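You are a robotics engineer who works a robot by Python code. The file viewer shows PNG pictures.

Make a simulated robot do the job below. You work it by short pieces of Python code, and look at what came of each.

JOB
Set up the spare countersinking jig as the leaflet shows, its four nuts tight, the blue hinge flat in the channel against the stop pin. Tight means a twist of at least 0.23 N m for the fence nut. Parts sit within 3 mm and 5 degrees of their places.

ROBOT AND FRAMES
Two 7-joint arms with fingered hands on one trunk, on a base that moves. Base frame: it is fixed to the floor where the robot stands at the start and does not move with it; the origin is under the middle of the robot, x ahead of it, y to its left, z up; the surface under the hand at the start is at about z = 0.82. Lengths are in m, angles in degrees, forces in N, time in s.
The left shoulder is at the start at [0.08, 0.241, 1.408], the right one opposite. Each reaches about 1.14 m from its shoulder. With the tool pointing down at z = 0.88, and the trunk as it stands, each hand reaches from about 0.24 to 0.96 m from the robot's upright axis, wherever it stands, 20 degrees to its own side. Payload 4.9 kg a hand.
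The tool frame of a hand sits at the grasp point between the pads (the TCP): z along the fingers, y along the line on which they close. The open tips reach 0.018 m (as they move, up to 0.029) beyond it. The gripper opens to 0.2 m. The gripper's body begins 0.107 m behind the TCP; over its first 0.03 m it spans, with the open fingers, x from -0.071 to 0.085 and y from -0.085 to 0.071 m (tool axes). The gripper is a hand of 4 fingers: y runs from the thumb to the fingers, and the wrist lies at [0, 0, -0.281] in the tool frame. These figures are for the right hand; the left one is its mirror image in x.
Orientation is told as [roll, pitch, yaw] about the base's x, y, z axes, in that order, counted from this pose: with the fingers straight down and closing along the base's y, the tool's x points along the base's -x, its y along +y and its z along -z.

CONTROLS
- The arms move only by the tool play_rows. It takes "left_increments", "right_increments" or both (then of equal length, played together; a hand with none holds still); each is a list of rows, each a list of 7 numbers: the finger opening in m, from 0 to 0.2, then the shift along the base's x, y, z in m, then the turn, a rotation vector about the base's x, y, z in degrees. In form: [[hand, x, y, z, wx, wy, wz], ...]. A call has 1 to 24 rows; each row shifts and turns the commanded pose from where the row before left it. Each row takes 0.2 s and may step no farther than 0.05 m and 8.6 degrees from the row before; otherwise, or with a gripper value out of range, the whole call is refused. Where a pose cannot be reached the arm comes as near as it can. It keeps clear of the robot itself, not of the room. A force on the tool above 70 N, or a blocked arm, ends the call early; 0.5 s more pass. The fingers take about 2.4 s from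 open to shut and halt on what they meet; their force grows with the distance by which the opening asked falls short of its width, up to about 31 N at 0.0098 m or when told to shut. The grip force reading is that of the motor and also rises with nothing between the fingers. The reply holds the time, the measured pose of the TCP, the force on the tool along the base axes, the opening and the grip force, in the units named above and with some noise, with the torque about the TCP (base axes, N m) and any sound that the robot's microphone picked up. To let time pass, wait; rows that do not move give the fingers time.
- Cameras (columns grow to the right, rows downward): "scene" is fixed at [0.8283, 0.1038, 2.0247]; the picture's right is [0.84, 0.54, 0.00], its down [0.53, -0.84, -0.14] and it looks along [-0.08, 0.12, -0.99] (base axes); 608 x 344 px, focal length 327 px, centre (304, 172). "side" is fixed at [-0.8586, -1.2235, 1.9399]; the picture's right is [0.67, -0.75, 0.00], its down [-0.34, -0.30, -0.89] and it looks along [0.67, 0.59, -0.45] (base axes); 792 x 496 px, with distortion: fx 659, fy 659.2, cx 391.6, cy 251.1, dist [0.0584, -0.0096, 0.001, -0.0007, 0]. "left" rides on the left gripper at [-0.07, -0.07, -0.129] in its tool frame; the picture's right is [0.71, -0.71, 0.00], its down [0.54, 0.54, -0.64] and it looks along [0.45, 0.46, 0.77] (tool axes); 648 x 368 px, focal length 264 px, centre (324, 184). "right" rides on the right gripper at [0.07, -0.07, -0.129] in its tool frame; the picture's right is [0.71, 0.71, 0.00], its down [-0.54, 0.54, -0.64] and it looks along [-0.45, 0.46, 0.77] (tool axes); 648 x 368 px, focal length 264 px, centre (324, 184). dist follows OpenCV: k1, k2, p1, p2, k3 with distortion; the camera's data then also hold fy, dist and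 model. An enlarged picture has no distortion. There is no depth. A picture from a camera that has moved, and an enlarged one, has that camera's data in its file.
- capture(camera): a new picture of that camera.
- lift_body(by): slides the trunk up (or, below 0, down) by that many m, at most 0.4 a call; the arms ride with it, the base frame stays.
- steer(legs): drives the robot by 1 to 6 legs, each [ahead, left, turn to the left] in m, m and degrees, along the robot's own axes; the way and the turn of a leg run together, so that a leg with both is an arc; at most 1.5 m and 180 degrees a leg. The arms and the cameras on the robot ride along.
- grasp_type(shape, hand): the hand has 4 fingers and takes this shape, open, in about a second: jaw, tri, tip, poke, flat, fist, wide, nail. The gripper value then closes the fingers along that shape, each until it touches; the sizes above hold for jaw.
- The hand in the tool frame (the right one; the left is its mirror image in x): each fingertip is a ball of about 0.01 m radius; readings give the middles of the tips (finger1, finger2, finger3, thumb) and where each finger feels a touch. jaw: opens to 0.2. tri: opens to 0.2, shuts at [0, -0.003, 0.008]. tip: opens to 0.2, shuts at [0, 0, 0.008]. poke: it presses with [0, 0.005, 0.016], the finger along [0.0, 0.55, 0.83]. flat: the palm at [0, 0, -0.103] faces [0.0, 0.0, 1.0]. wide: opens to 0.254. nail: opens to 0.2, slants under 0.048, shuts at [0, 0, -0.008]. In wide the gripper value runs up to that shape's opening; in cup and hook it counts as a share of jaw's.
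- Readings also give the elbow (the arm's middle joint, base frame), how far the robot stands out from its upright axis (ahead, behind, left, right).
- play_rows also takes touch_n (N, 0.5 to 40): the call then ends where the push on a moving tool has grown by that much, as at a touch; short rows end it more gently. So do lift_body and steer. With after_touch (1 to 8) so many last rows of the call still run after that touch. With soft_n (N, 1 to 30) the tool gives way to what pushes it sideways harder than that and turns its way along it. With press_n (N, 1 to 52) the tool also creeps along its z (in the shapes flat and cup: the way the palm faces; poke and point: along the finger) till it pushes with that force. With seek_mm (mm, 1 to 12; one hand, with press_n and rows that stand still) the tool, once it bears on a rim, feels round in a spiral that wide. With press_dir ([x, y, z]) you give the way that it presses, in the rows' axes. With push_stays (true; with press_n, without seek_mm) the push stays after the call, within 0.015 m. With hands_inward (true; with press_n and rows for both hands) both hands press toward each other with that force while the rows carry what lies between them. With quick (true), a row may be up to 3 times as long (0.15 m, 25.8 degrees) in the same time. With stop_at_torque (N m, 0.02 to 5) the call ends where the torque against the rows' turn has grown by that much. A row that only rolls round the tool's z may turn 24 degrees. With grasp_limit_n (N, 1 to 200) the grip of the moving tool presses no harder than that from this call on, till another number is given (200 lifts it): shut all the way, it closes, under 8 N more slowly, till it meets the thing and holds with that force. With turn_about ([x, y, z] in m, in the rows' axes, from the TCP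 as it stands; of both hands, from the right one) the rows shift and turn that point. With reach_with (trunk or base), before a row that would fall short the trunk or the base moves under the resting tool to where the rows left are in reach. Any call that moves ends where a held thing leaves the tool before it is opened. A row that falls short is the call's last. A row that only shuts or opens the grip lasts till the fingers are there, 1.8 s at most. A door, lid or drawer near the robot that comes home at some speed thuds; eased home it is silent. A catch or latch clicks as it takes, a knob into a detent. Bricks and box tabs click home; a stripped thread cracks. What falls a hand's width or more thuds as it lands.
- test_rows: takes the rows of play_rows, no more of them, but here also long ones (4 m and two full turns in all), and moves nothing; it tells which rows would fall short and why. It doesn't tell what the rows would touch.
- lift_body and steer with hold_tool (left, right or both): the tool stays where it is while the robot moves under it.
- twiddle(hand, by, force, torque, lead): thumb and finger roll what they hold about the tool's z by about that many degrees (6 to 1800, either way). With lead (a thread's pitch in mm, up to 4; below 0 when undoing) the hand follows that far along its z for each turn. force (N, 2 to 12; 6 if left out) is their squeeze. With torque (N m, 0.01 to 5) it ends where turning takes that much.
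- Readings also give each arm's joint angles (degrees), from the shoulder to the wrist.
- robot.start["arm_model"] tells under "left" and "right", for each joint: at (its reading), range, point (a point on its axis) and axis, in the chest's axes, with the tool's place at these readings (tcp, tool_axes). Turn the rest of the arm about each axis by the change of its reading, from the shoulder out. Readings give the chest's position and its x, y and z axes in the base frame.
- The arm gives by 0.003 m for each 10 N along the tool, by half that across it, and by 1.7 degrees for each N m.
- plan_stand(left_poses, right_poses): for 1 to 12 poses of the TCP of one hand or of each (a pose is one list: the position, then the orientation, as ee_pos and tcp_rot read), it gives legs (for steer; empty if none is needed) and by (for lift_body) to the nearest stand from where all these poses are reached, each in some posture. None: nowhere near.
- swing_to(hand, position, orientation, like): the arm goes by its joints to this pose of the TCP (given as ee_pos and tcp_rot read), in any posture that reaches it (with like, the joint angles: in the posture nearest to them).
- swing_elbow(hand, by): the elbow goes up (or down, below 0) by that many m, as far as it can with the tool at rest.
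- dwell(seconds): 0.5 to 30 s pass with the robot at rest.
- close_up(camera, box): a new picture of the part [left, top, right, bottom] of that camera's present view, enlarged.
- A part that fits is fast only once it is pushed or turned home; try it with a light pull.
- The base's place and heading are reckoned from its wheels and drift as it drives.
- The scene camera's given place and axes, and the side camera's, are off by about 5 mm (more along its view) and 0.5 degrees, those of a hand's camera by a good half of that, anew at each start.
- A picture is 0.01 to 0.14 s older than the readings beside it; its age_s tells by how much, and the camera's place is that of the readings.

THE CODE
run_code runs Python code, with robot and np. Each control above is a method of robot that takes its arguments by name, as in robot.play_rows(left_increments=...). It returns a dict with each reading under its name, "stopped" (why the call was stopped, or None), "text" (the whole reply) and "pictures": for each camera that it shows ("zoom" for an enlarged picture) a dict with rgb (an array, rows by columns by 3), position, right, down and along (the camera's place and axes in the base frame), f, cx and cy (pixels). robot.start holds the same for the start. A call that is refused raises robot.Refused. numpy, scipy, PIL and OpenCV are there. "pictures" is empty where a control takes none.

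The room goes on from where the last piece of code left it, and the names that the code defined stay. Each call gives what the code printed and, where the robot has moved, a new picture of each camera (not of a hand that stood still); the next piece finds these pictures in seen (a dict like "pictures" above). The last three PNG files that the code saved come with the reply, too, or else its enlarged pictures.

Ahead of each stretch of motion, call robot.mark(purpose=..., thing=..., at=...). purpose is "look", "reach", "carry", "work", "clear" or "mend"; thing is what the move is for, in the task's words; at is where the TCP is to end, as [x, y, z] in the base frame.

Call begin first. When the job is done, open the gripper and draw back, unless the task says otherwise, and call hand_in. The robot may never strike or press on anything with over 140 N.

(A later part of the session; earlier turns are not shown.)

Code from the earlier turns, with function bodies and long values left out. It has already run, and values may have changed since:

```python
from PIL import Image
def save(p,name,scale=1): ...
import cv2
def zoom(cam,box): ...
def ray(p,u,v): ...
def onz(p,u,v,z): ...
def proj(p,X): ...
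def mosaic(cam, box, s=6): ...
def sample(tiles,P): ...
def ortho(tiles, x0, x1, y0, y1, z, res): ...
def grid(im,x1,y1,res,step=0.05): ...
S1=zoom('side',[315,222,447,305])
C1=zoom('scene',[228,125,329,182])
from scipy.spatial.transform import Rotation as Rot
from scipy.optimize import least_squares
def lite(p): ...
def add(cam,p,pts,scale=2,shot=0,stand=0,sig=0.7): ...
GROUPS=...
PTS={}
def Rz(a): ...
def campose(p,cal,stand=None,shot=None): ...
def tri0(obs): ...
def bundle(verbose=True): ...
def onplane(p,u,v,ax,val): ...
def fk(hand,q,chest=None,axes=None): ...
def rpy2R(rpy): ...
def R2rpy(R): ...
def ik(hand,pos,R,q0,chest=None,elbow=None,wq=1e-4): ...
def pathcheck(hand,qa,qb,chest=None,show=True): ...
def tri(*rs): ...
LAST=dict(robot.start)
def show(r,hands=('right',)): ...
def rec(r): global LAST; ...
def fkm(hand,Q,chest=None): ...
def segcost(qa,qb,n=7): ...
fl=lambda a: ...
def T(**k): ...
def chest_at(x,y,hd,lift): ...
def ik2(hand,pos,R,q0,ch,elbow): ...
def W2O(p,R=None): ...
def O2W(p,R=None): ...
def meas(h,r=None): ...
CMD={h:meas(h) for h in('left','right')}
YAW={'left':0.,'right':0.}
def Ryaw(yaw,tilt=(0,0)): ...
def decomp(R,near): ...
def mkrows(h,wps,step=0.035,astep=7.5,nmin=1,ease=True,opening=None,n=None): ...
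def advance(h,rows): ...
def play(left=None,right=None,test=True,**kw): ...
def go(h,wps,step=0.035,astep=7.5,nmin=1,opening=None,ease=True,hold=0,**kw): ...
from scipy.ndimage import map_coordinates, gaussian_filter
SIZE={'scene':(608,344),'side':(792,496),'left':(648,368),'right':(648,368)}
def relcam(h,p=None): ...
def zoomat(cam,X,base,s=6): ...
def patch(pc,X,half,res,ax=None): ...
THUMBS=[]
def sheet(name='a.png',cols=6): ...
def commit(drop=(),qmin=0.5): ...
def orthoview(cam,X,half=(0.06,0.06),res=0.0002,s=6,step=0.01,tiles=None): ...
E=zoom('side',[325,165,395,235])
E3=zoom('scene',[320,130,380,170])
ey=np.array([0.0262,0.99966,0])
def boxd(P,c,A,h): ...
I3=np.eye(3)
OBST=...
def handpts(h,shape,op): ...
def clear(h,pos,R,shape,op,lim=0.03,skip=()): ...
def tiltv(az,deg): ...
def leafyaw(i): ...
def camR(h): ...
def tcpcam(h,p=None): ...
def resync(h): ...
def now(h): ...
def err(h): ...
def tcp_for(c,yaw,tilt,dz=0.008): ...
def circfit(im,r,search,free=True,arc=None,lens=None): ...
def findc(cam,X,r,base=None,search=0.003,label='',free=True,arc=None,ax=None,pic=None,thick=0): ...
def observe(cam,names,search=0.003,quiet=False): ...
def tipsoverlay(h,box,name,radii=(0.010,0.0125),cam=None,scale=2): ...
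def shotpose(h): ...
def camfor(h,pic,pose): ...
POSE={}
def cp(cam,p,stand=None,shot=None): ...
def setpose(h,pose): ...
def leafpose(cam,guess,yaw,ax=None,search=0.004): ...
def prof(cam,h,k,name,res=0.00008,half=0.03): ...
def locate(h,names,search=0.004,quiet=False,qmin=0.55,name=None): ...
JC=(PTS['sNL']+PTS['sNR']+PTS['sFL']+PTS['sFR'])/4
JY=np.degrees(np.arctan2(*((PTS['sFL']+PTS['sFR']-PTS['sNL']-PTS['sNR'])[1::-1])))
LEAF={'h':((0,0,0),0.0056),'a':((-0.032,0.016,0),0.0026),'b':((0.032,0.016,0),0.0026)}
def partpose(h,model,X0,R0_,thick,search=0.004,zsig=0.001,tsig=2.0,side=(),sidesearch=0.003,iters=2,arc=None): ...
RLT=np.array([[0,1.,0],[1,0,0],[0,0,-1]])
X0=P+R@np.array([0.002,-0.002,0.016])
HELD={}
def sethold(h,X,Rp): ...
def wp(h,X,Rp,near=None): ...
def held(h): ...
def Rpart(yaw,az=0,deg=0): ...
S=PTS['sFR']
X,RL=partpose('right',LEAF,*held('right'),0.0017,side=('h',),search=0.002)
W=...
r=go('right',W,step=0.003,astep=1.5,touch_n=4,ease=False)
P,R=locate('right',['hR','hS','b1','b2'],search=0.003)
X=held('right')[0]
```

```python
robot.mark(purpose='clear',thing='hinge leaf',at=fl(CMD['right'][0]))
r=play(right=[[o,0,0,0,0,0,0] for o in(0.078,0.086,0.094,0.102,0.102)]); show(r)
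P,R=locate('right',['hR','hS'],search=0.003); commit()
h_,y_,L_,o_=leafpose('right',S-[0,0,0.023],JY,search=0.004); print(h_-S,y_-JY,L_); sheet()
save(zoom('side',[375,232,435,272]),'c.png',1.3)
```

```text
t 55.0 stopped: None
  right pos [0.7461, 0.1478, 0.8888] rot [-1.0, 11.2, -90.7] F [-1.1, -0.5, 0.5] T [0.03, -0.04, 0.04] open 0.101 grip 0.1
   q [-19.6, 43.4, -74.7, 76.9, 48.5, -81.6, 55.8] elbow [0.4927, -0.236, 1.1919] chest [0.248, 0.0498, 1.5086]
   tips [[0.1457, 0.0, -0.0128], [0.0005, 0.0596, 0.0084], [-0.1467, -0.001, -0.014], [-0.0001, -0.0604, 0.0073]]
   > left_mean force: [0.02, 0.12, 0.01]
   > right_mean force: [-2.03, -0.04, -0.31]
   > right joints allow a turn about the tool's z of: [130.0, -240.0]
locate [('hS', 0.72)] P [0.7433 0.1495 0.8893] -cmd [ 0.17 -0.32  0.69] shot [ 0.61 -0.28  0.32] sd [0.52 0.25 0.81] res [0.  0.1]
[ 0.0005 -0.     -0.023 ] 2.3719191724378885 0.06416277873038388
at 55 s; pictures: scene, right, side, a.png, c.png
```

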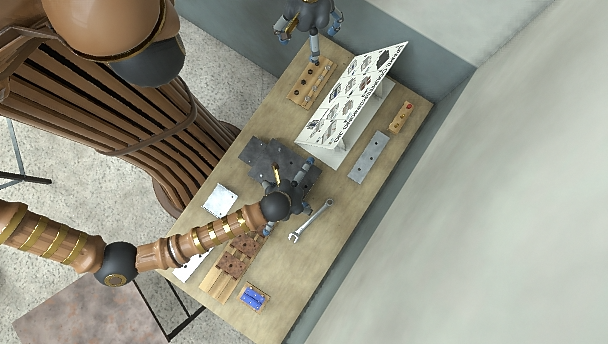

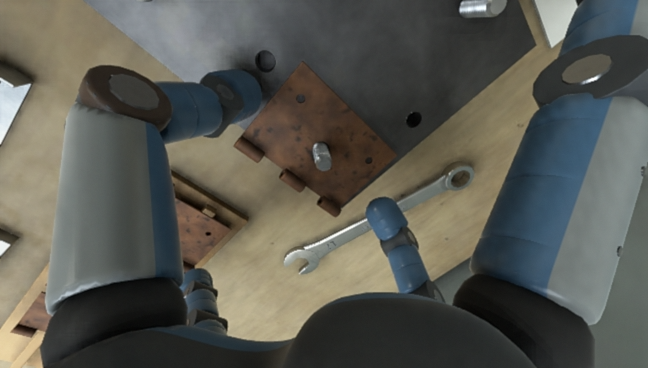

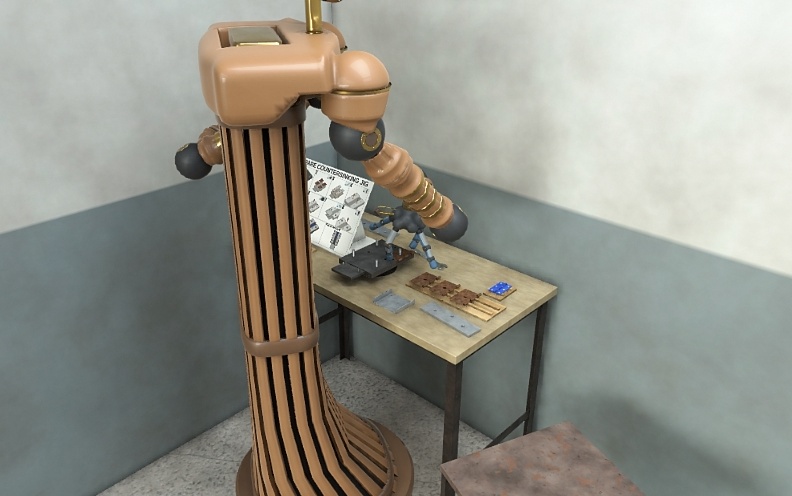

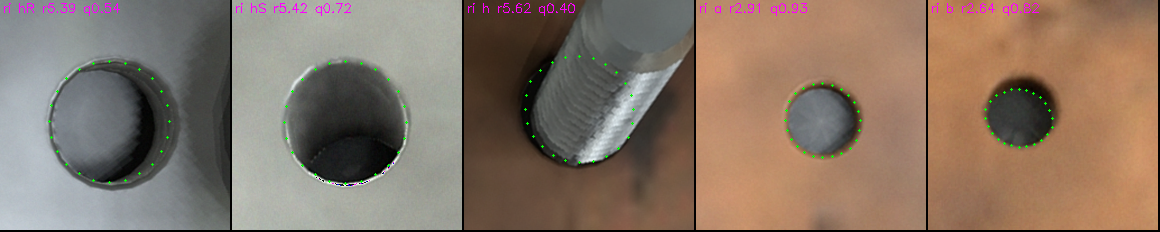

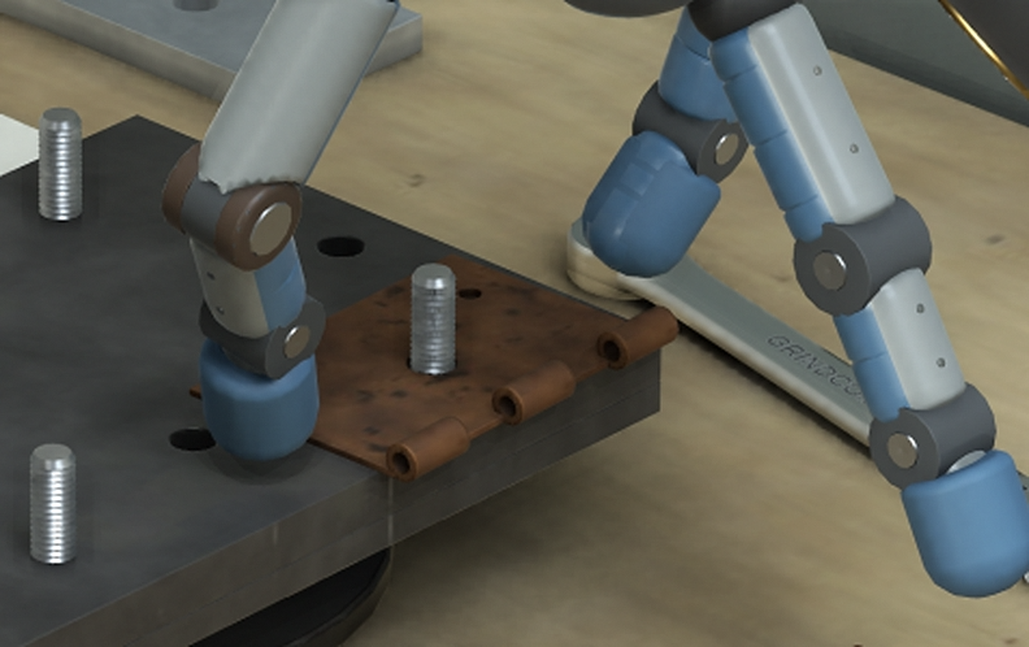

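```python
def edgeprof(tiles,X,yaw,axis,lo,hi,span,res=0.0001):
    "mean colour profile along a part axis (0: x, 1: y), averaged over span of the other axis"
    Q=Rz(np.radians(yaw)); a=np.arange(lo,hi,res); b=np.linspace(*span,25); A,B=np.meshgrid(a,b)
    Pp=X+A[...,None]*Q[:,axis]+B[...,None]*Q[:,1-axis]
    pr=sample(tiles,Pp).astype(float).mean(0); g=np.linalg.norm(np.gradient(gaussian_filter(pr,(1.5,0)),axis=0),axis=1)
    from scipy.signal import find_peaks
    pk,_=find_peaks(g,height=g.max()*0.25,distance=6); return [(round(a[i]*1000,2),round(g[i],1)) for i in pk]
def tilesat(cam,X,half):
    base=robot.capture(camera=cam)['pictures'][cam]; pc=cp(cam,base); W,H=SIZE[cam]
    uv=proj(pc,np.array([[X[0]+a*half[0],X[1]+b*half[1],X[2]] for a in(-1,1) for b in(-1,1)]))
    return [cp(cam,t) for t in mosaic(cam,[max(0,uv[:,0].min()-4),max(0,uv[:,1].min()-4),min(W,uv[:,0].max()+4),min(H,uv[:,1].max()+4)])]
GC=np.mean([PTS['g%d'%i] for i in range(1,7)],0); d=PTS['g3']+PTS['g6']-PTS['g1']-PTS['g4']; GY=np.degrees(np.arctan2(d[1],d[0]))
t=tilesat('scene',GC,(0.05,0.04)); print('hinge',GC,GY); print(' y',edgeprof(t,GC,GY,1,-0.032,0.032,(0.007,0.017))); print(' x',edgeprof(t,GC,GY,0,-0.045,0.045,(0.006,0.01)))
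Image.fromarray(orthoview('scene',GC,(0.055,0.045),0.00015,tiles=t)).save('a.png')
FC=(PTS['f1']+PTS['f3'])/2; d=PTS['f3']-PTS['f1']; FY=np.degrees(np.arctan2(d[1],d[0])); t=tilesat('scene',FC,(0.05,0.12))
print('far bar',FC,FY,np.linalg.norm(d),Rz(np.radians(-FY))@(PTS['f2']-FC)); print(' y',edgeprof(t,FC,FY,1,-0.04,0.04,(0.015,0.045))); print(' x',edgeprof(t,FC,FY,0,-0.115,0.115,(-0.028,-0.024)))
t=tilesat('scene',PTS['l3h'],(0.055,0.045)); y3=leafyaw(3)
print('leaf y',edgeprof(t,PTS['l3h'],y3,1,0.02,0.04,(-0.01,0.01)),edgeprof(t,PTS['l3h'],y3,1,-0.04,-0.02,(-0.006,0.006)),'x',edgeprof(t,PTS['l3h'],y3,0,-0.05,0.05,(0.022,0.028)))
print('studs',np.linalg.norm(PTS['sFL']-PTS['sFR']),np.linalg.norm(PTS['sFL']-PTS['sNL']),[Rz(np.radians(-JY))@(PTS[n]-JC) for n in('hL','hR','hS','pL','pR','cFL','cNR')])
```

```text
hinge [ 0.8238 -0.2192  0.8364] 0.09718441002799175
 y [(np.float64(-23.9), np.float64(9.3)), (np.float64(-4.9), np.float64(15.6)), (np.float64(1.5), np.float64(9.2)), (np.float64(2.3), np.float64(19.3)), (np.float64(3.2), np.float64(10.6)), (np.float64(4.4), np.float64(16.4)), (np.float64(23.3), np.float64(35.7))]
 x [(np.float64(-38.0), np.float64(7.6)), (np.float64(-37.4), np.float64(13.8)), (np.float64(37.7), np.float64(22.3))]
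far bar [0.9084 0.4361 0.8285] 88.33267481116094 0.119982413989057 [-0.     -0.0161  0.    ]
 y [(np.float64(-33.0), np.float64(28.3)), (np.float64(22.7), np.float64(26.0))]
 x [(np.float64(-105.9), np.float64(38.9)), (np.float64(-105.1), np.float64(23.5)), (np.float64(105.8), np.float64(26.8))]
leaf y [(np.float64(32.1), np.float64(23.9))] [(np.float64(-35.1), np.float64(15.7)), (np.float64(-34.3), np.float64(4.4)), (np.float64(-27.7), np.float64(4.1)), (np.float64(-26.7), np.float64(6.0)), (np.float64(-25.9), np.float64(16.3))] x [(np.float64(-45.9), np.float64(9.5)), (np.float64(43.8), np.float64(24.0)), (np.float64(47.3), np.float64(6.2))]
studs 0.1160180832555734 0.12011083953327029 [array([ 0.0004,  0.042 , -0.0256]), array([ 0.0003, -0.0419, -0.0256]), array([ 0.0924,  0.    , -0.0256]), array([-0.1274,  0.0381, -0.0183]), array([-0.1276, -0.0375, -0.0183]), array([ 0.1098,  0.0811, -0.0256]), array([-0.1087, -0.0811, -0.0256])]
at 55 s; pictures: a.png
```

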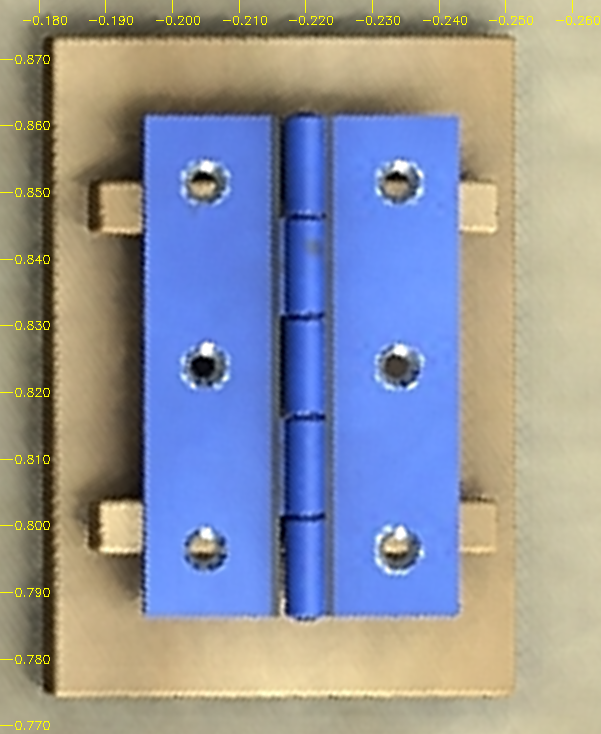

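```python
CMD['right']=W2O(P,R)
def leafgrasp(i,yawoff=-90,lean=4,az=-90,dz=0.0172):
    y=leafyaw(i); tl=tiltv(az+y,lean); c=PTS['l%dh'%i]+Rz(np.radians(y))@[0,-0.002,0]
    return tcp_for(c,yawoff+y,tl,dz),yawoff+y,tl
g,yaw,tl=leafgrasp(3)
robot.mark(purpose='reach',thing='hinge leaf',at=fl(W2O(g)))
r=go('right',[(P+[0,-0.012,0.04],None,tiltv(-90,8)),((0.715,-0.06,0.93),None,tiltv(-90,5)),(g+[0,0,0.022],yaw,tl,0.099)],step=0.035); show(r)
P,R=locate('right',['l3h','l3a','l3b','l2h','l2b','l2a']); sheet(); commit()
```

```text
t 57.9 stopped: None
  right pos [0.6972, -0.1702, 0.8742] rot [-0.1, 4.2, -91.6] F [0.6, 0.6, 0.0] T [0.02, -0.01, -0.02] open 0.0997 grip 0.2
   q [27.1, 39.5, -94.3, 98.1, 42.7, -90.8, 39.4] elbow [0.3487, -0.4205, 1.1612] chest [0.246, 0.0487, 1.5087]
   tips [[0.1457, 0.0, -0.0128], [0.0005, 0.0596, 0.0084], [-0.1467, -0.001, -0.014], [-0.0002, -0.0591, 0.0082]]
   > right joints allow a turn about the tool's z of: [160.0, -240.0]
locate [('l3h', 0.89), ('l3a', 0.79), ('l3b', 0.94), ('l2h', 0.76), ('l2b', 0.9)] P [ 0.6978 -0.1695  0.875 ] -cmd [-0.06  0.07 -0.66] shot [ 1.02 -0.75  0.51] sd [0.22 0.21 0.25] res [-0.6  0.4  1.1 -1.   0.1  0.9 -0.9  1.1  0.4 -1.2]
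at 58 s; pictures: scene, right, side, a.png
```

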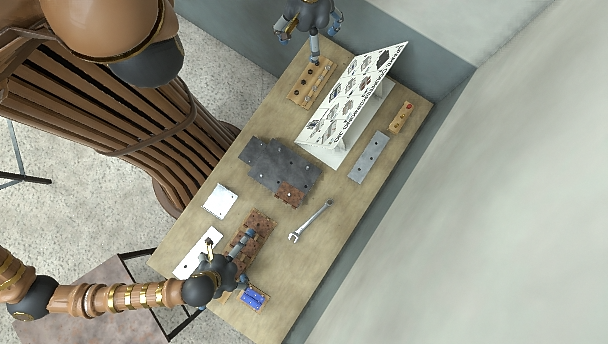

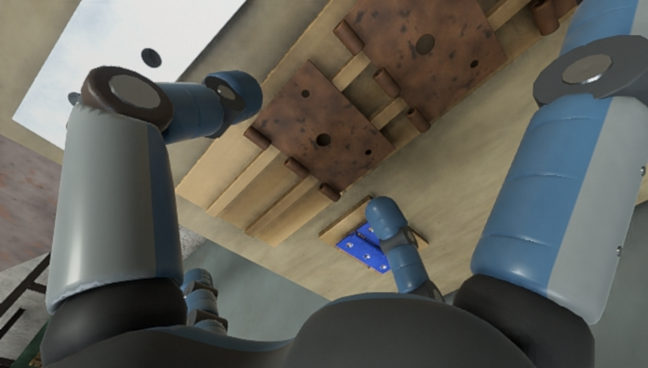

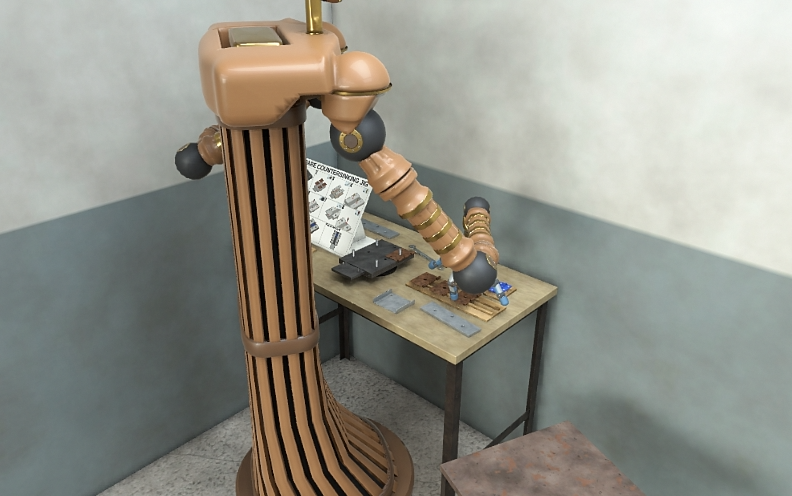

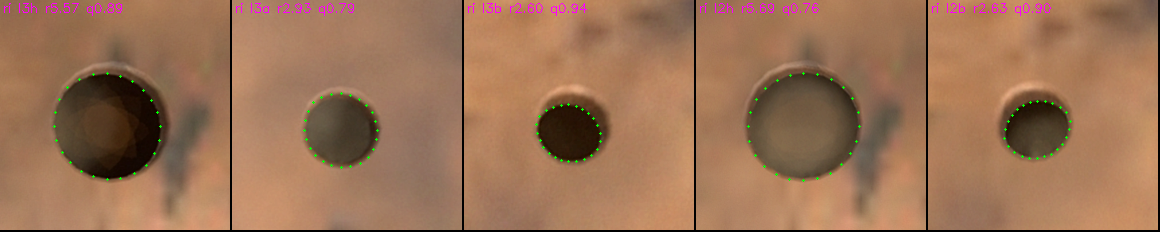

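```python
def trust(h,P,R,w=0.7):
    "blend the seen pose into the commanded one"
    p0,R0_=O2W(*CMD[h]); CMD[h]=W2O(p0+w*(P-p0),R0_@Rot.from_rotvec(w*Rot.from_matrix(R0_.T@R).as_rotvec()).as_matrix())
trust('right',P,R)
rows=mkrows('right',[(g,yaw,tl,0.094)],step=0.012)+[[0.060,0,0,0,0,0,0]]*3
r=play(right=rows,grasp_limit_n=8); show(r)
save(zoom('side',[440,272,510,317]),'b.png',1.3)
```

```text
t 60.3 stopped: None
  right pos [0.6964, -0.1701, 0.8554] rot [0.0, 3.6, -91.7] F [0.4, -1.0, 5.4] T [-0.01, 0.04, 0.02] open 0.0708 grip 7.9
   q [26.7, 38.7, -95.0, 95.9, 41.3, -89.1, 38.6] elbow [0.3493, -0.4184, 1.157] chest [0.2457, 0.0489, 1.5087]
   tips [[0.1262, 0.0004, 0.0002], [0.0, 0.046, 0.0083], [-0.1262, 0.0001, 0.0003], [-0.0001, -0.0435, 0.0081]]
   > left_mean force: [-0.18, -0.01, 0.22]
   > right_mean force: [0.31, -0.54, 4.85]
   > right_touch: [-, [0.0, 0.0442, 0.0195], -, [0.0012, -0.0449, 0.0174]]
   > right joints allow a turn about the tool's z of: [160.0, -240.0]
at 60 s; pictures: scene, right, side, b.png
```

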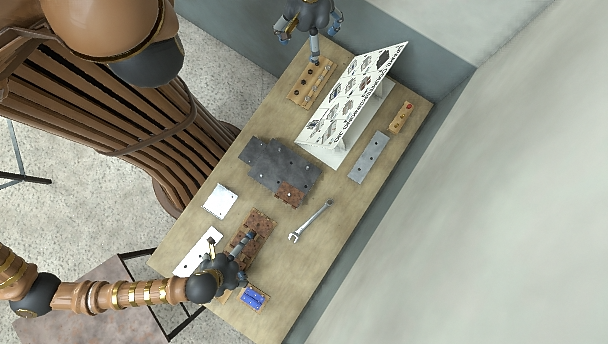

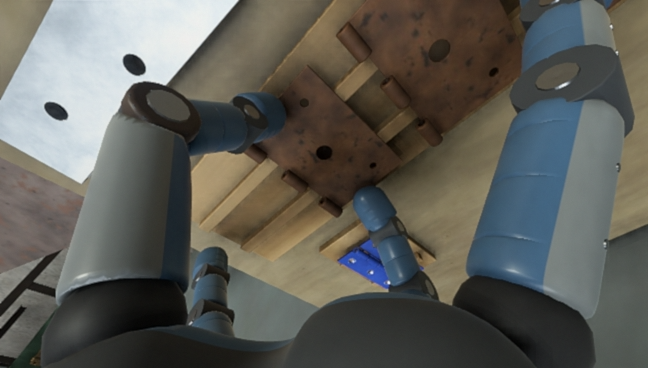

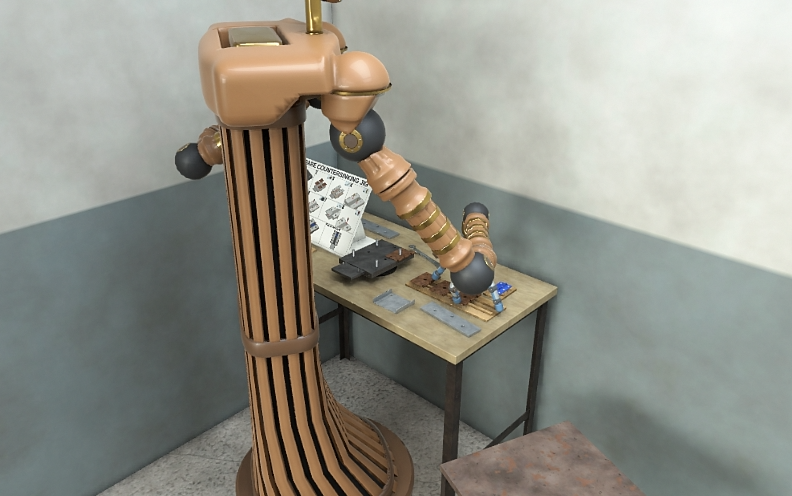

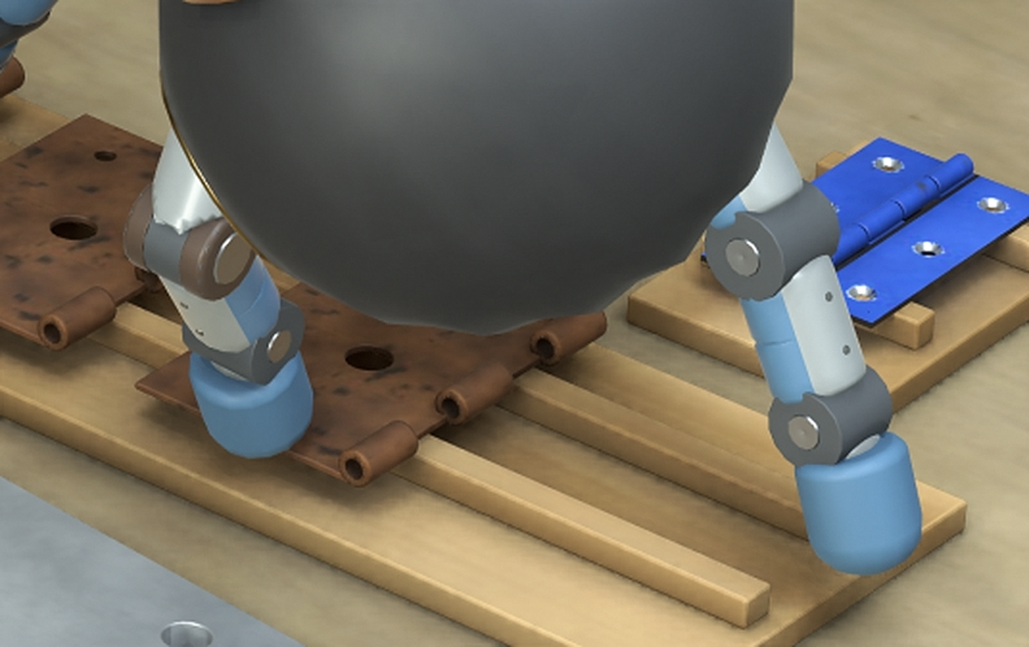

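```python
r=play(right=[[0.06,0,0,-0.002,0,0,0],[0.06,0,0,0,0,0,0],[0.06,0,0,0,0,0,0]]); show(r)
```

```text
t 61.0 stopped: None
  right pos [0.6965, -0.1701, 0.8553] rot [0.0, 3.6, -91.7] F [0.5, -0.2, 8.4] T [-0.03, 0.08, 0.04] open 0.0708 grip 8.5
   q [26.6, 39.2, -95.4, 95.7, 41.8, -88.7, 39.0] elbow [0.3483, -0.4187, 1.1597] chest [0.2467, 0.0487, 1.5086]
   tips [[0.1159, 0.0003, 0.0063], [0.0, 0.046, 0.0083], [-0.1161, 0.0004, 0.0071], [-0.0001, -0.0435, 0.0081]]
   > left_mean force: [0.03, -0.21, -0.05]
   > right_mean force: [0.02, -0.98, 8.83]
   > right_touch: [-, [0.0012, 0.0438, 0.0179], -, [0.0009, -0.0447, 0.0178]]
   > right joints allow a turn about the tool's z of: [160.0, -240.0]
at 61 s; pictures: scene, side
```

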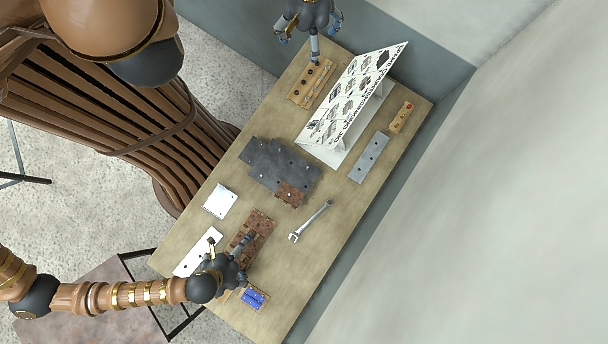

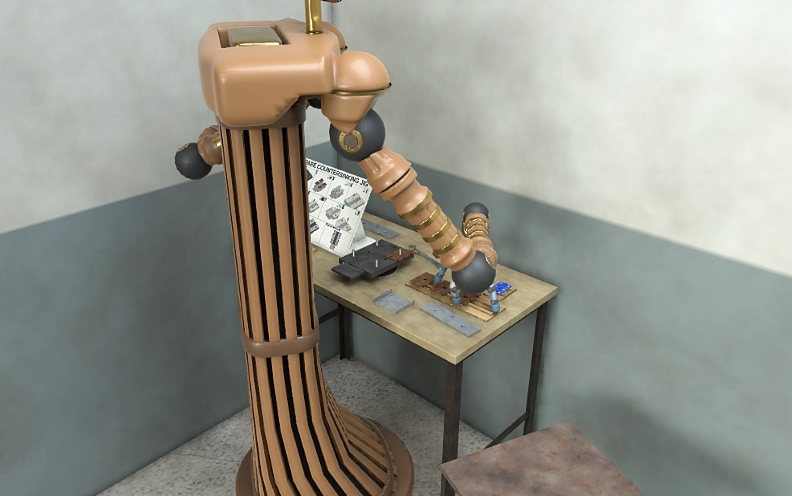

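```python
S=PTS['sNL']; robot.mark(purpose='carry',thing='hinge leaf',at=fl(W2O(S)))
r=play(right=[[0.06,0,0,dz,0,0,0] for dz in(0.003,0.005,0.007,0.007,0.004)]); show(r)
save(zoom('right',[230,60,430,240]),'a.png',1.5)
```

```text
t 62.5 stopped: None
  right pos [0.6968, -0.171, 0.8764] rot [0.1, 3.6, -91.7] F [0.0, -0.6, -1.5] T [-0.02, -0.01, 0.01] open 0.0702 grip 8.3
   q [26.8, 39.8, -94.3, 98.3, 42.5, -91.1, 39.8] elbow [0.3532, -0.4241, 1.1633] chest [0.2466, 0.049, 1.5093]
   tips [[0.1159, 0.0003, 0.0063], [0.0, 0.046, 0.0083], [-0.1161, 0.0004, 0.0071], [0.0005, -0.0444, 0.0078]]
   > right_touch: [-, [0.0006, 0.0437, 0.0193], -, [0.0008, -0.046, 0.0186]]
   > right joints allow a turn about the tool's z of: [160.0, -240.0]
at 62 s; pictures: scene, right, side, a.png
```

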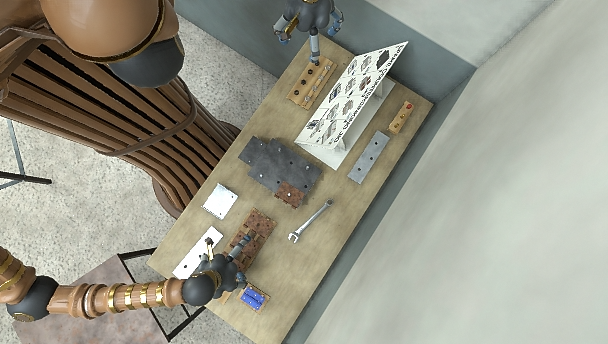

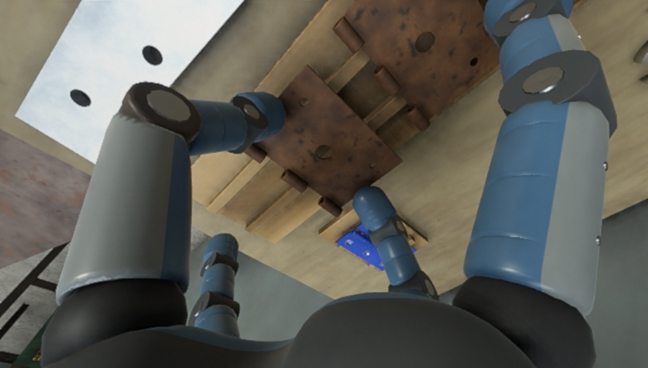

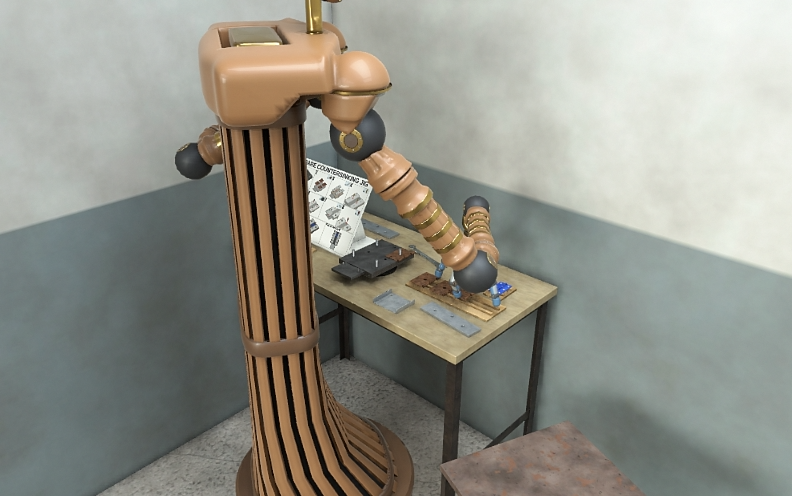

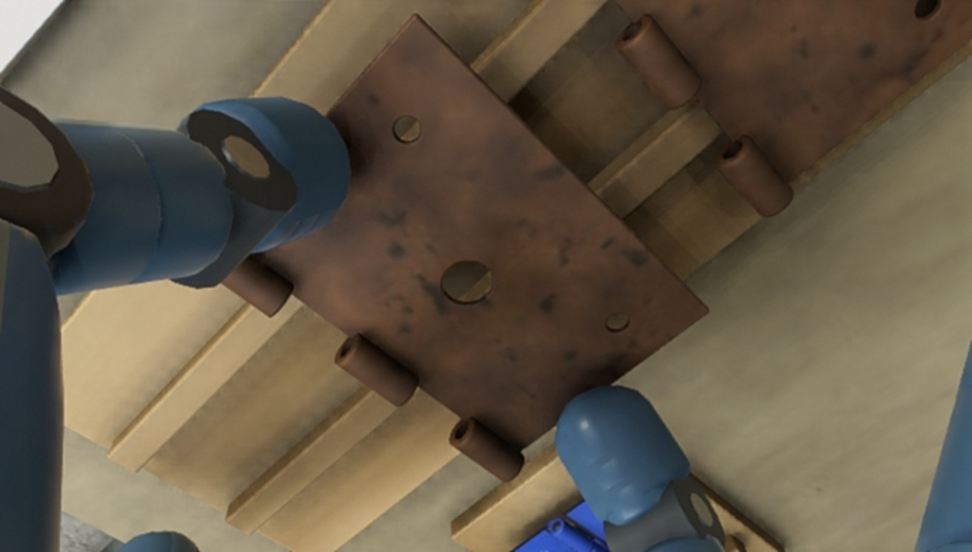

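```python
def pixshift(a,b,box):
    l,t,r_,bo=box; A=cv2.cvtColor(a.astype(np.uint8),cv2.COLOR_RGB2GRAY).astype(np.float32)[t:bo,l:r_]; B=cv2.cvtColor(b.astype(np.uint8),cv2.COLOR_RGB2GRAY).astype(np.float32)[t:bo,l:r_]
    return np.round(cv2.phaseCorrelate(A,B,cv2.createHanningWindow(A.shape[::-1],cv2.CV_32F))[0],2)
za=zoom('right',[300,135,408,196]); r=rec(robot.dwell(seconds=2.0)); show(r); zb=zoom('right',[300,135,408,196])
print(pixshift(za['rgb'],zb['rgb'],(250,40,520,230)))
Image.fromarray(np.hstack([za['rgb'],zb['rgb']]).astype(np.uint8)).save('a.png')
```

```text
t 64.5 stopped: None
  right pos [0.6967, -0.171, 0.8762] rot [-0.1, 3.7, -91.7] F [-0.6, -1.2, -0.4] T [0.01, -0.02, 0.05] open 0.0702 grip 8.0
   q [26.8, 39.8, -94.3, 98.3, 42.5, -91.1, 39.8] elbow [0.3516, -0.423, 1.1612] chest [0.2466, 0.049, 1.5094]
   tips [[0.1159, 0.0003, 0.0063], [0.0, 0.046, 0.0083], [-0.1161, 0.0004, 0.0071], [0.0005, -0.0444, 0.0078]]
   > left_mean force: [-0.05, -0.05, -0.17]
   > right_mean force: [-0.05, 0.15, -1.18]
   > right_touch: [-, [-0.0001, 0.0439, 0.0184], -, [0.002, -0.0459, 0.0191]]
[-0.08  0.06]
at 64 s; pictures: scene, side, a.png
```

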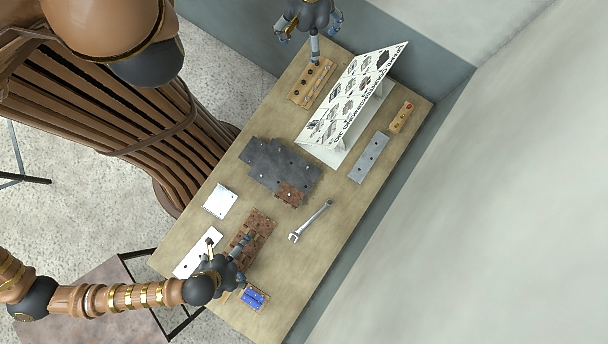

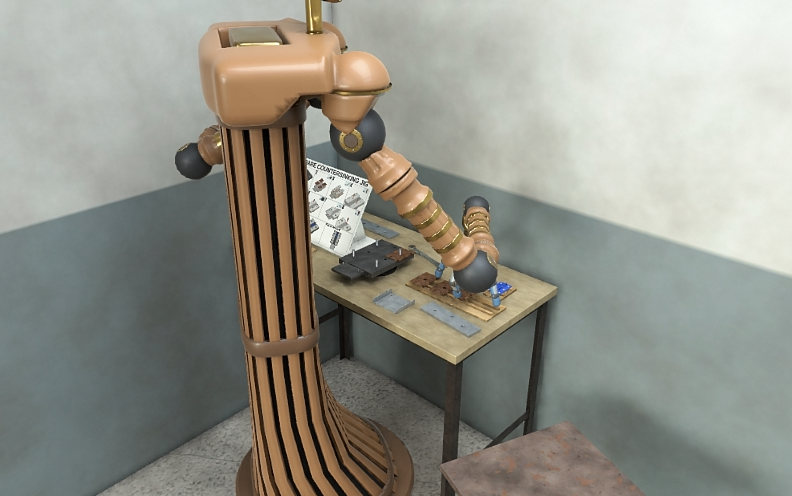

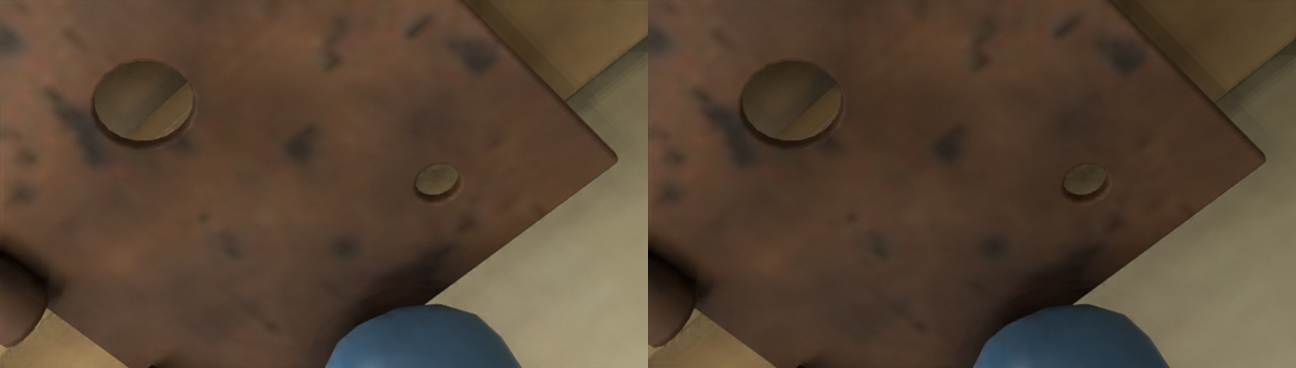

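```python
def pathclear(h,rows,shape,op,lim=0.02,skip=()):
    p,R=CMD[h]; worst={}
    for i,w in enumerate(rows):
        p=p+np.array(w[1:4]); R=Rot.from_rotvec(np.radians(w[4:7])).as_matrix()@R
        for n,t,d in clear(h,*O2W(p,R),shape,op if op is not None else w[0],lim,skip):
            if d<worst.get((n,t),(99,0))[0]: worst[(n,t)]=(d,i)
    return worst
def handpts(h,shape,op):
    S=[]
    def seg(a,b,r,tag):
        for t in np.linspace(0,1,7): S.append((*(np.array(a)*(1-t)+np.array(b)*t),r,tag))
    for k,(dx,dy) in enumerate([(1,0),(0,1),(-1,0),(0,-1)]):
        idle=shape in('tip','nail','held') and dx!=0; chs=[]
        if idle:
            chs.append([(0.055,-0.1),(0.10,-0.058),(0.146,-0.013)])
            if shape=='held': chs=[[(0.055,-0.1),(0.10,-0.05),(0.119,-0.018),(0.119,0.006)]]
        else:
            rt=op/2+0.01; chs.append([(0.055,-0.1),(0.035+0.72*rt,-0.047),(0.018+0.95*rt,-0.010),(rt,0.008)])
        for ch in chs:
            for i,(a,b) in enumerate(zip(ch[:-1],ch[1:])): seg((a[0]*dx,a[0]*dy,a[1]),(b[0]*dx,b[0]*dy,b[1]),0.0125 if i==2 else 0.013,1 if idle else (0 if i==2 else 2))
    for a in np.linspace(0,2*np.pi,48,endpoint=False):
        for z in np.linspace(-0.108,-0.16,6): S.append((0.064*np.cos(a),0.064*np.sin(a),z,0.005,3))
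    sx=1 if h=='right' else -1
    S.append((0.07*sx,-0.07,-0.129,0.021,4)); S.append((0.055*sx,-0.055,-0.14,0.012,4))
    for z in np.linspace(-0.17,-0.28,5): S.append((0,0,z,0.052,5))
    return np.array(S)
def obst():
    global JC,JY
    JC=(PTS['sNL']+PTS['sNR']+PTS['sFL']+PTS['sFR'])/4; JY=np.degrees(np.arctan2(*((PTS['sFL']+PTS['sFR']-PTS['sNL']-PTS['sNR'])[1::-1])))
    TR=tri(ray(cp('side',E),499,123),ray(cp('scene',E3),163,169)); B=tri(ray(cp('scene',C1),797/2,205/2),ray(cp('side',S1),372/2,432/2))
    u=TR+np.array([-0.004,0,0.0025])-B; u-=ey*(u@ey); L=np.linalg.norm(u); u/=L; n=np.cross(u,ey); n*=np.sign(n[2])
    OBST['leaflet']=(B+u*L/2+ey*0.208-n*0.003,np.stack([u,ey,n],1),np.array([L/2,0.21,0.003]))
    OBST['jig']=(np.r_[JC[:2],PTS['hL'][2]-0.01],Rz(np.radians(JY)),np.array([0.11,0.081,0.01]))
    OBST['ext']=(np.r_[(JC+Rz(np.radians(JY))@[-0.142,0,0])[:2],PTS['eL'][2]-0.005],Rz(np.radians(JY)),np.array([0.033,0.05,0.005]))
    OBST['table']=(np.array([0.73,0.21,PTS['k2'][2]-0.02]),Rz(-0.026),np.array([0.275,0.545,0.02]))
    for n_ in GROUPS['stud']: OBST[n_]=(PTS[n_]-[0,0,0.0125],I3,np.array([0.005,0.005,0.0125]))
    return B,TR
print(obst())
rows=mkrows('right',[((0.69,-0.14,0.925),-70,(0,0)),((0.635,0.12,0.955),80,(0,0)),(S+[0,0.002,0.045],90+JY,tiltv(90,3))],astep=8.2)
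print(len(rows),pathclear('right',rows,'held',0.07))
r=play(right=rows); show(r)
P,R=locate('right',['hL','hR','sNR','sFL','n1','w1','n2','w2'],search=0.004)
X,RL=partpose('right',LEAF,P+R@np.array([0.002,-0.001,0.018]),R@RLT,0.0017,side=('h',)); print('in tool',R.T@(X-P),Rot.from_matrix(RLT.T@R.T@RL).as_rotvec(degrees=True),'hole-stud',(X-S)*1000); sheet()
```

```text
(array([0.6446, 0.3348, 0.8272]), array([0.7954, 0.3285, 1.0831]))
31 {}
t 71.7 stopped: None
  right pos [0.6286, 0.2747, 0.9339] rot [0.1, 2.7, 87.8] F [0.5, -0.3, -1.9] T [0.0, 0.01, -0.03] open 0.0701 grip 7.9
   q [-40.1, 67.2, -100.0, 77.9, 69.2, -78.8, -89.0] elbow [0.5811, -0.1104, 1.3271] chest [0.2471, 0.052, 1.5071]
   tips [[0.1159, 0.0003, 0.0063], [0.0003, 0.0448, 0.0078], [-0.1161, 0.0004, 0.0071], [0.0005, -0.0444, 0.0078]]
   > right_touch: [-, [0.0006, 0.0439, 0.0189], -, [0.002, -0.0462, 0.0189]]
   > right joints allow a turn about the tool's z of: [290.0, -80.0]
locate [('hL', 0.75), ('n1', 0.86), ('w2', 0.9)] P [0.6236 0.2774 0.9328] -cmd [-0.16  1.26 -1.92] shot [ 0.05  1.39 -1.4 ] sd [0.24 0.21 0.46] res [-0.3  0.1 -0.8  0.5  1.1 -0.7]
part [0.6252 0.2739 0.9144] rpy [  1.09   0.59 177.84] sd [0.18 0.16 0.36] [0.98 0.49 0.19] res [-1.1  0.1  0.3  0.2  0.6  0.   0.8  0.5]
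in tool [ 0.0026 -0.0018  0.0185] [-1.657   0.702  -0.4793] hole-stud [ 1.4533 -0.2694 24.7563]
at 72 s; pictures: scene, right, side, a.png
```

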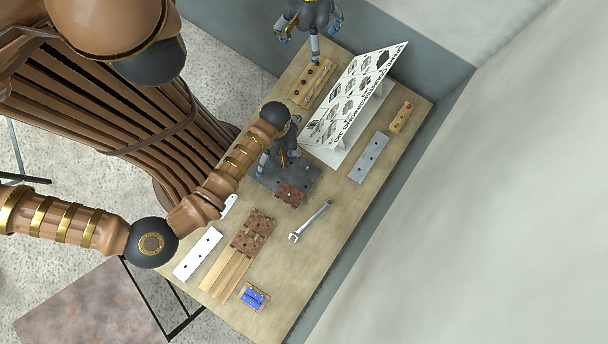

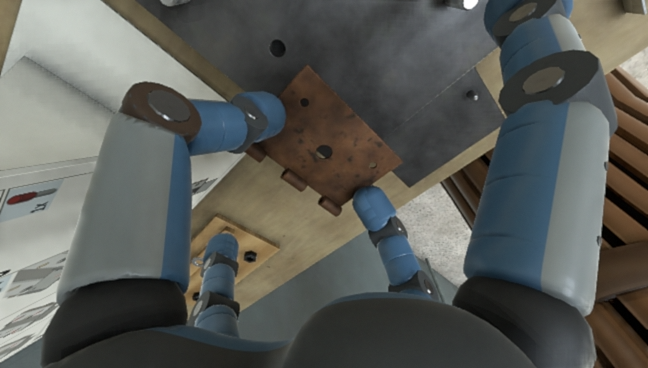

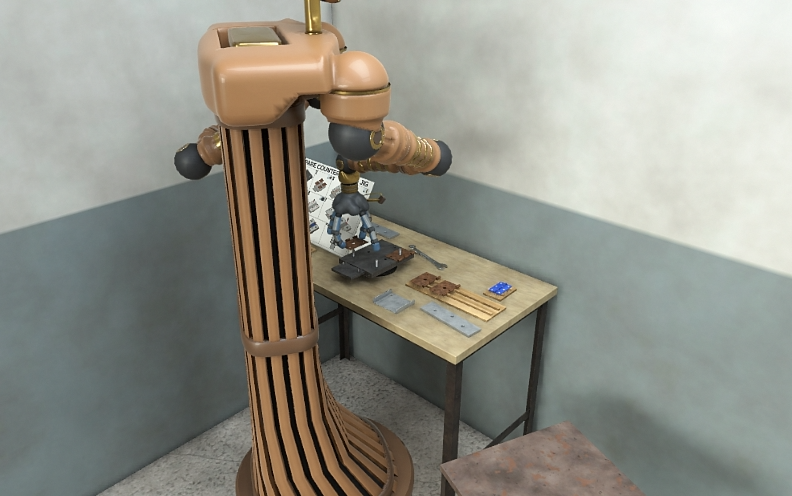

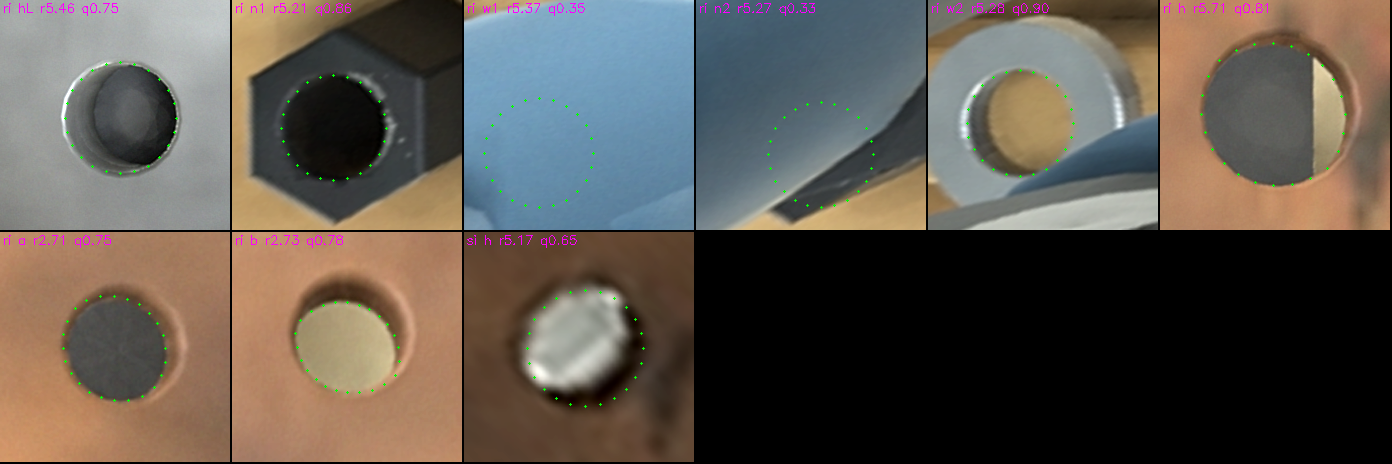

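```python
commit(); sol=bundle(); P,R=shotpose('right'); POSE['right']=(LAST['t'],(P,R)); S=PTS['sNL']; obst()
X,RL=partpose('right',LEAF,P+R@np.array([0.0026,-0.0018,0.0185]),R@RLT,0.0017,side=('h',)); THUMBS.clear()
print('P-cmd',(P-O2W(CMD['right'][0]))*1000,'hole-stud',(X-S)*1000)
CMD['right']=W2O(P,R); sethold('right',X,RL)
r=go('right',[wp('right',S+[0,0,0.0055],Rpart(180+JY,90+JY,2.5))],step=0.01); show(r)
def studcheck(h,S,name='stud',arcw=75):
    base=robot.capture(camera=h)['pictures'][h]; v=S-cp(h,base)['position']
    f=findc(h,S,0.004,base,0.0015,name,free=False,arc=(np.degrees(np.arctan2(v[1],v[0])),arcw)); return f['X'],f['q']
P,R=locate('right',['hL','sNR','n1','w2','w1'],search=0.003)
X,RL=partpose('right',LEAF,*held('right'),0.0017,side=('h',),search=0.002); Sx,ql=studcheck('right',S)
print('hole - stud',(X-S)*1000,'seen stud - model',(Sx-S)*1000,ql); sheet()
```

```text
rms 0.2875762936627441 bad []
scene [ 0.89 -1.06 -9.54] [0.291 0.209 0.294]
side [ 0.35 -1.12 -4.11] [ 0.056  0.089 -0.127]
left [ 1.09 -1.31  1.25] [ 0.116 -0.016 -0.01 ]
right [0.86 0.44 0.13] [ 0.144 -0.148  0.044]
stand 1 [-1.9035 -4.7434] 0.554882839020722
{'plate': np.float64(0.865), 'stud': np.float64(0.89), 'leaf': np.float64(0.8369), 'bar': np.float64(0.8288), 'nut': np.float64(0.8349), 'wash': np.float64(0.8367), 'hinge': np.float64(0.8366), 'table': np.float64(0.8192), 'pin': np.float64(0.8723), 'ext': np.float64(0.8624), 'rack': np.float64(0.8257), 'q': np.float64(0.8264), 'tray': np.float64(0.8209)}
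part [0.625  0.2739 0.9149] rpy [  1.13   0.24 178.06] sd [0.18 0.15 0.35] [0.98 0.48 0.19] res [-0.4 -0.1  0.1  0.2  0.3  0.1  0.5  0.3]
P-cmd [-0.2034  0.4084 -1.2068] hole-stud [ 1.2867 -0.3022 24.9385]
t 73.3 stopped: None
  right pos [0.6272, 0.2758, 0.9136] rot [0.1, 4.0, 87.7] F [-0.6, -0.2, -0.8] T [0.01, -0.02, 0.0] open 0.0701 grip 8.3
   q [-41.8, 66.0, -100.3, 74.8, 68.8, -78.6, -90.0] elbow [0.5718, -0.1018, 1.3184] chest [0.2471, 0.0519, 1.5071]
   tips [[0.1159, 0.0003, 0.0063], [0.0003, 0.0448, 0.0078], [-0.1161, 0.0004, 0.0071], [0.0005, -0.0444, 0.0078]]
   > right_touch: [-, [0.0, 0.0441, 0.0192], -, [0.0023, -0.0462, 0.019]]
   > right joints allow a turn about the tool's z of: [290.0, -80.0]
locate [('hL', 0.76), ('n1', 0.67), ('w2', 0.61)] P [0.6229 0.2761 0.9151] -cmd [ 0.33 -1.46  1.13] shot [ 0.09 -0.47  0.64] sd [0.22 0.2  0.43] res [ 0.4  0.   0.3 -0.4 -0.7  0.4]
part [0.6238 0.2729 0.8959] rpy [  2.27  -0.52 178.4 ] sd [0.18 0.14 0.35] [0.98 0.51 0.19] res [ 0.9 -0.1 -0.3  0.1 -0.5  0.1  0.4 -0.3]
hole - stud [ 0.1122 -1.2878  5.9647] seen stud - model [-0.3743 -0.1579  0.    ] 0.6
at 73 s; pictures: scene, right, side, a.png
```

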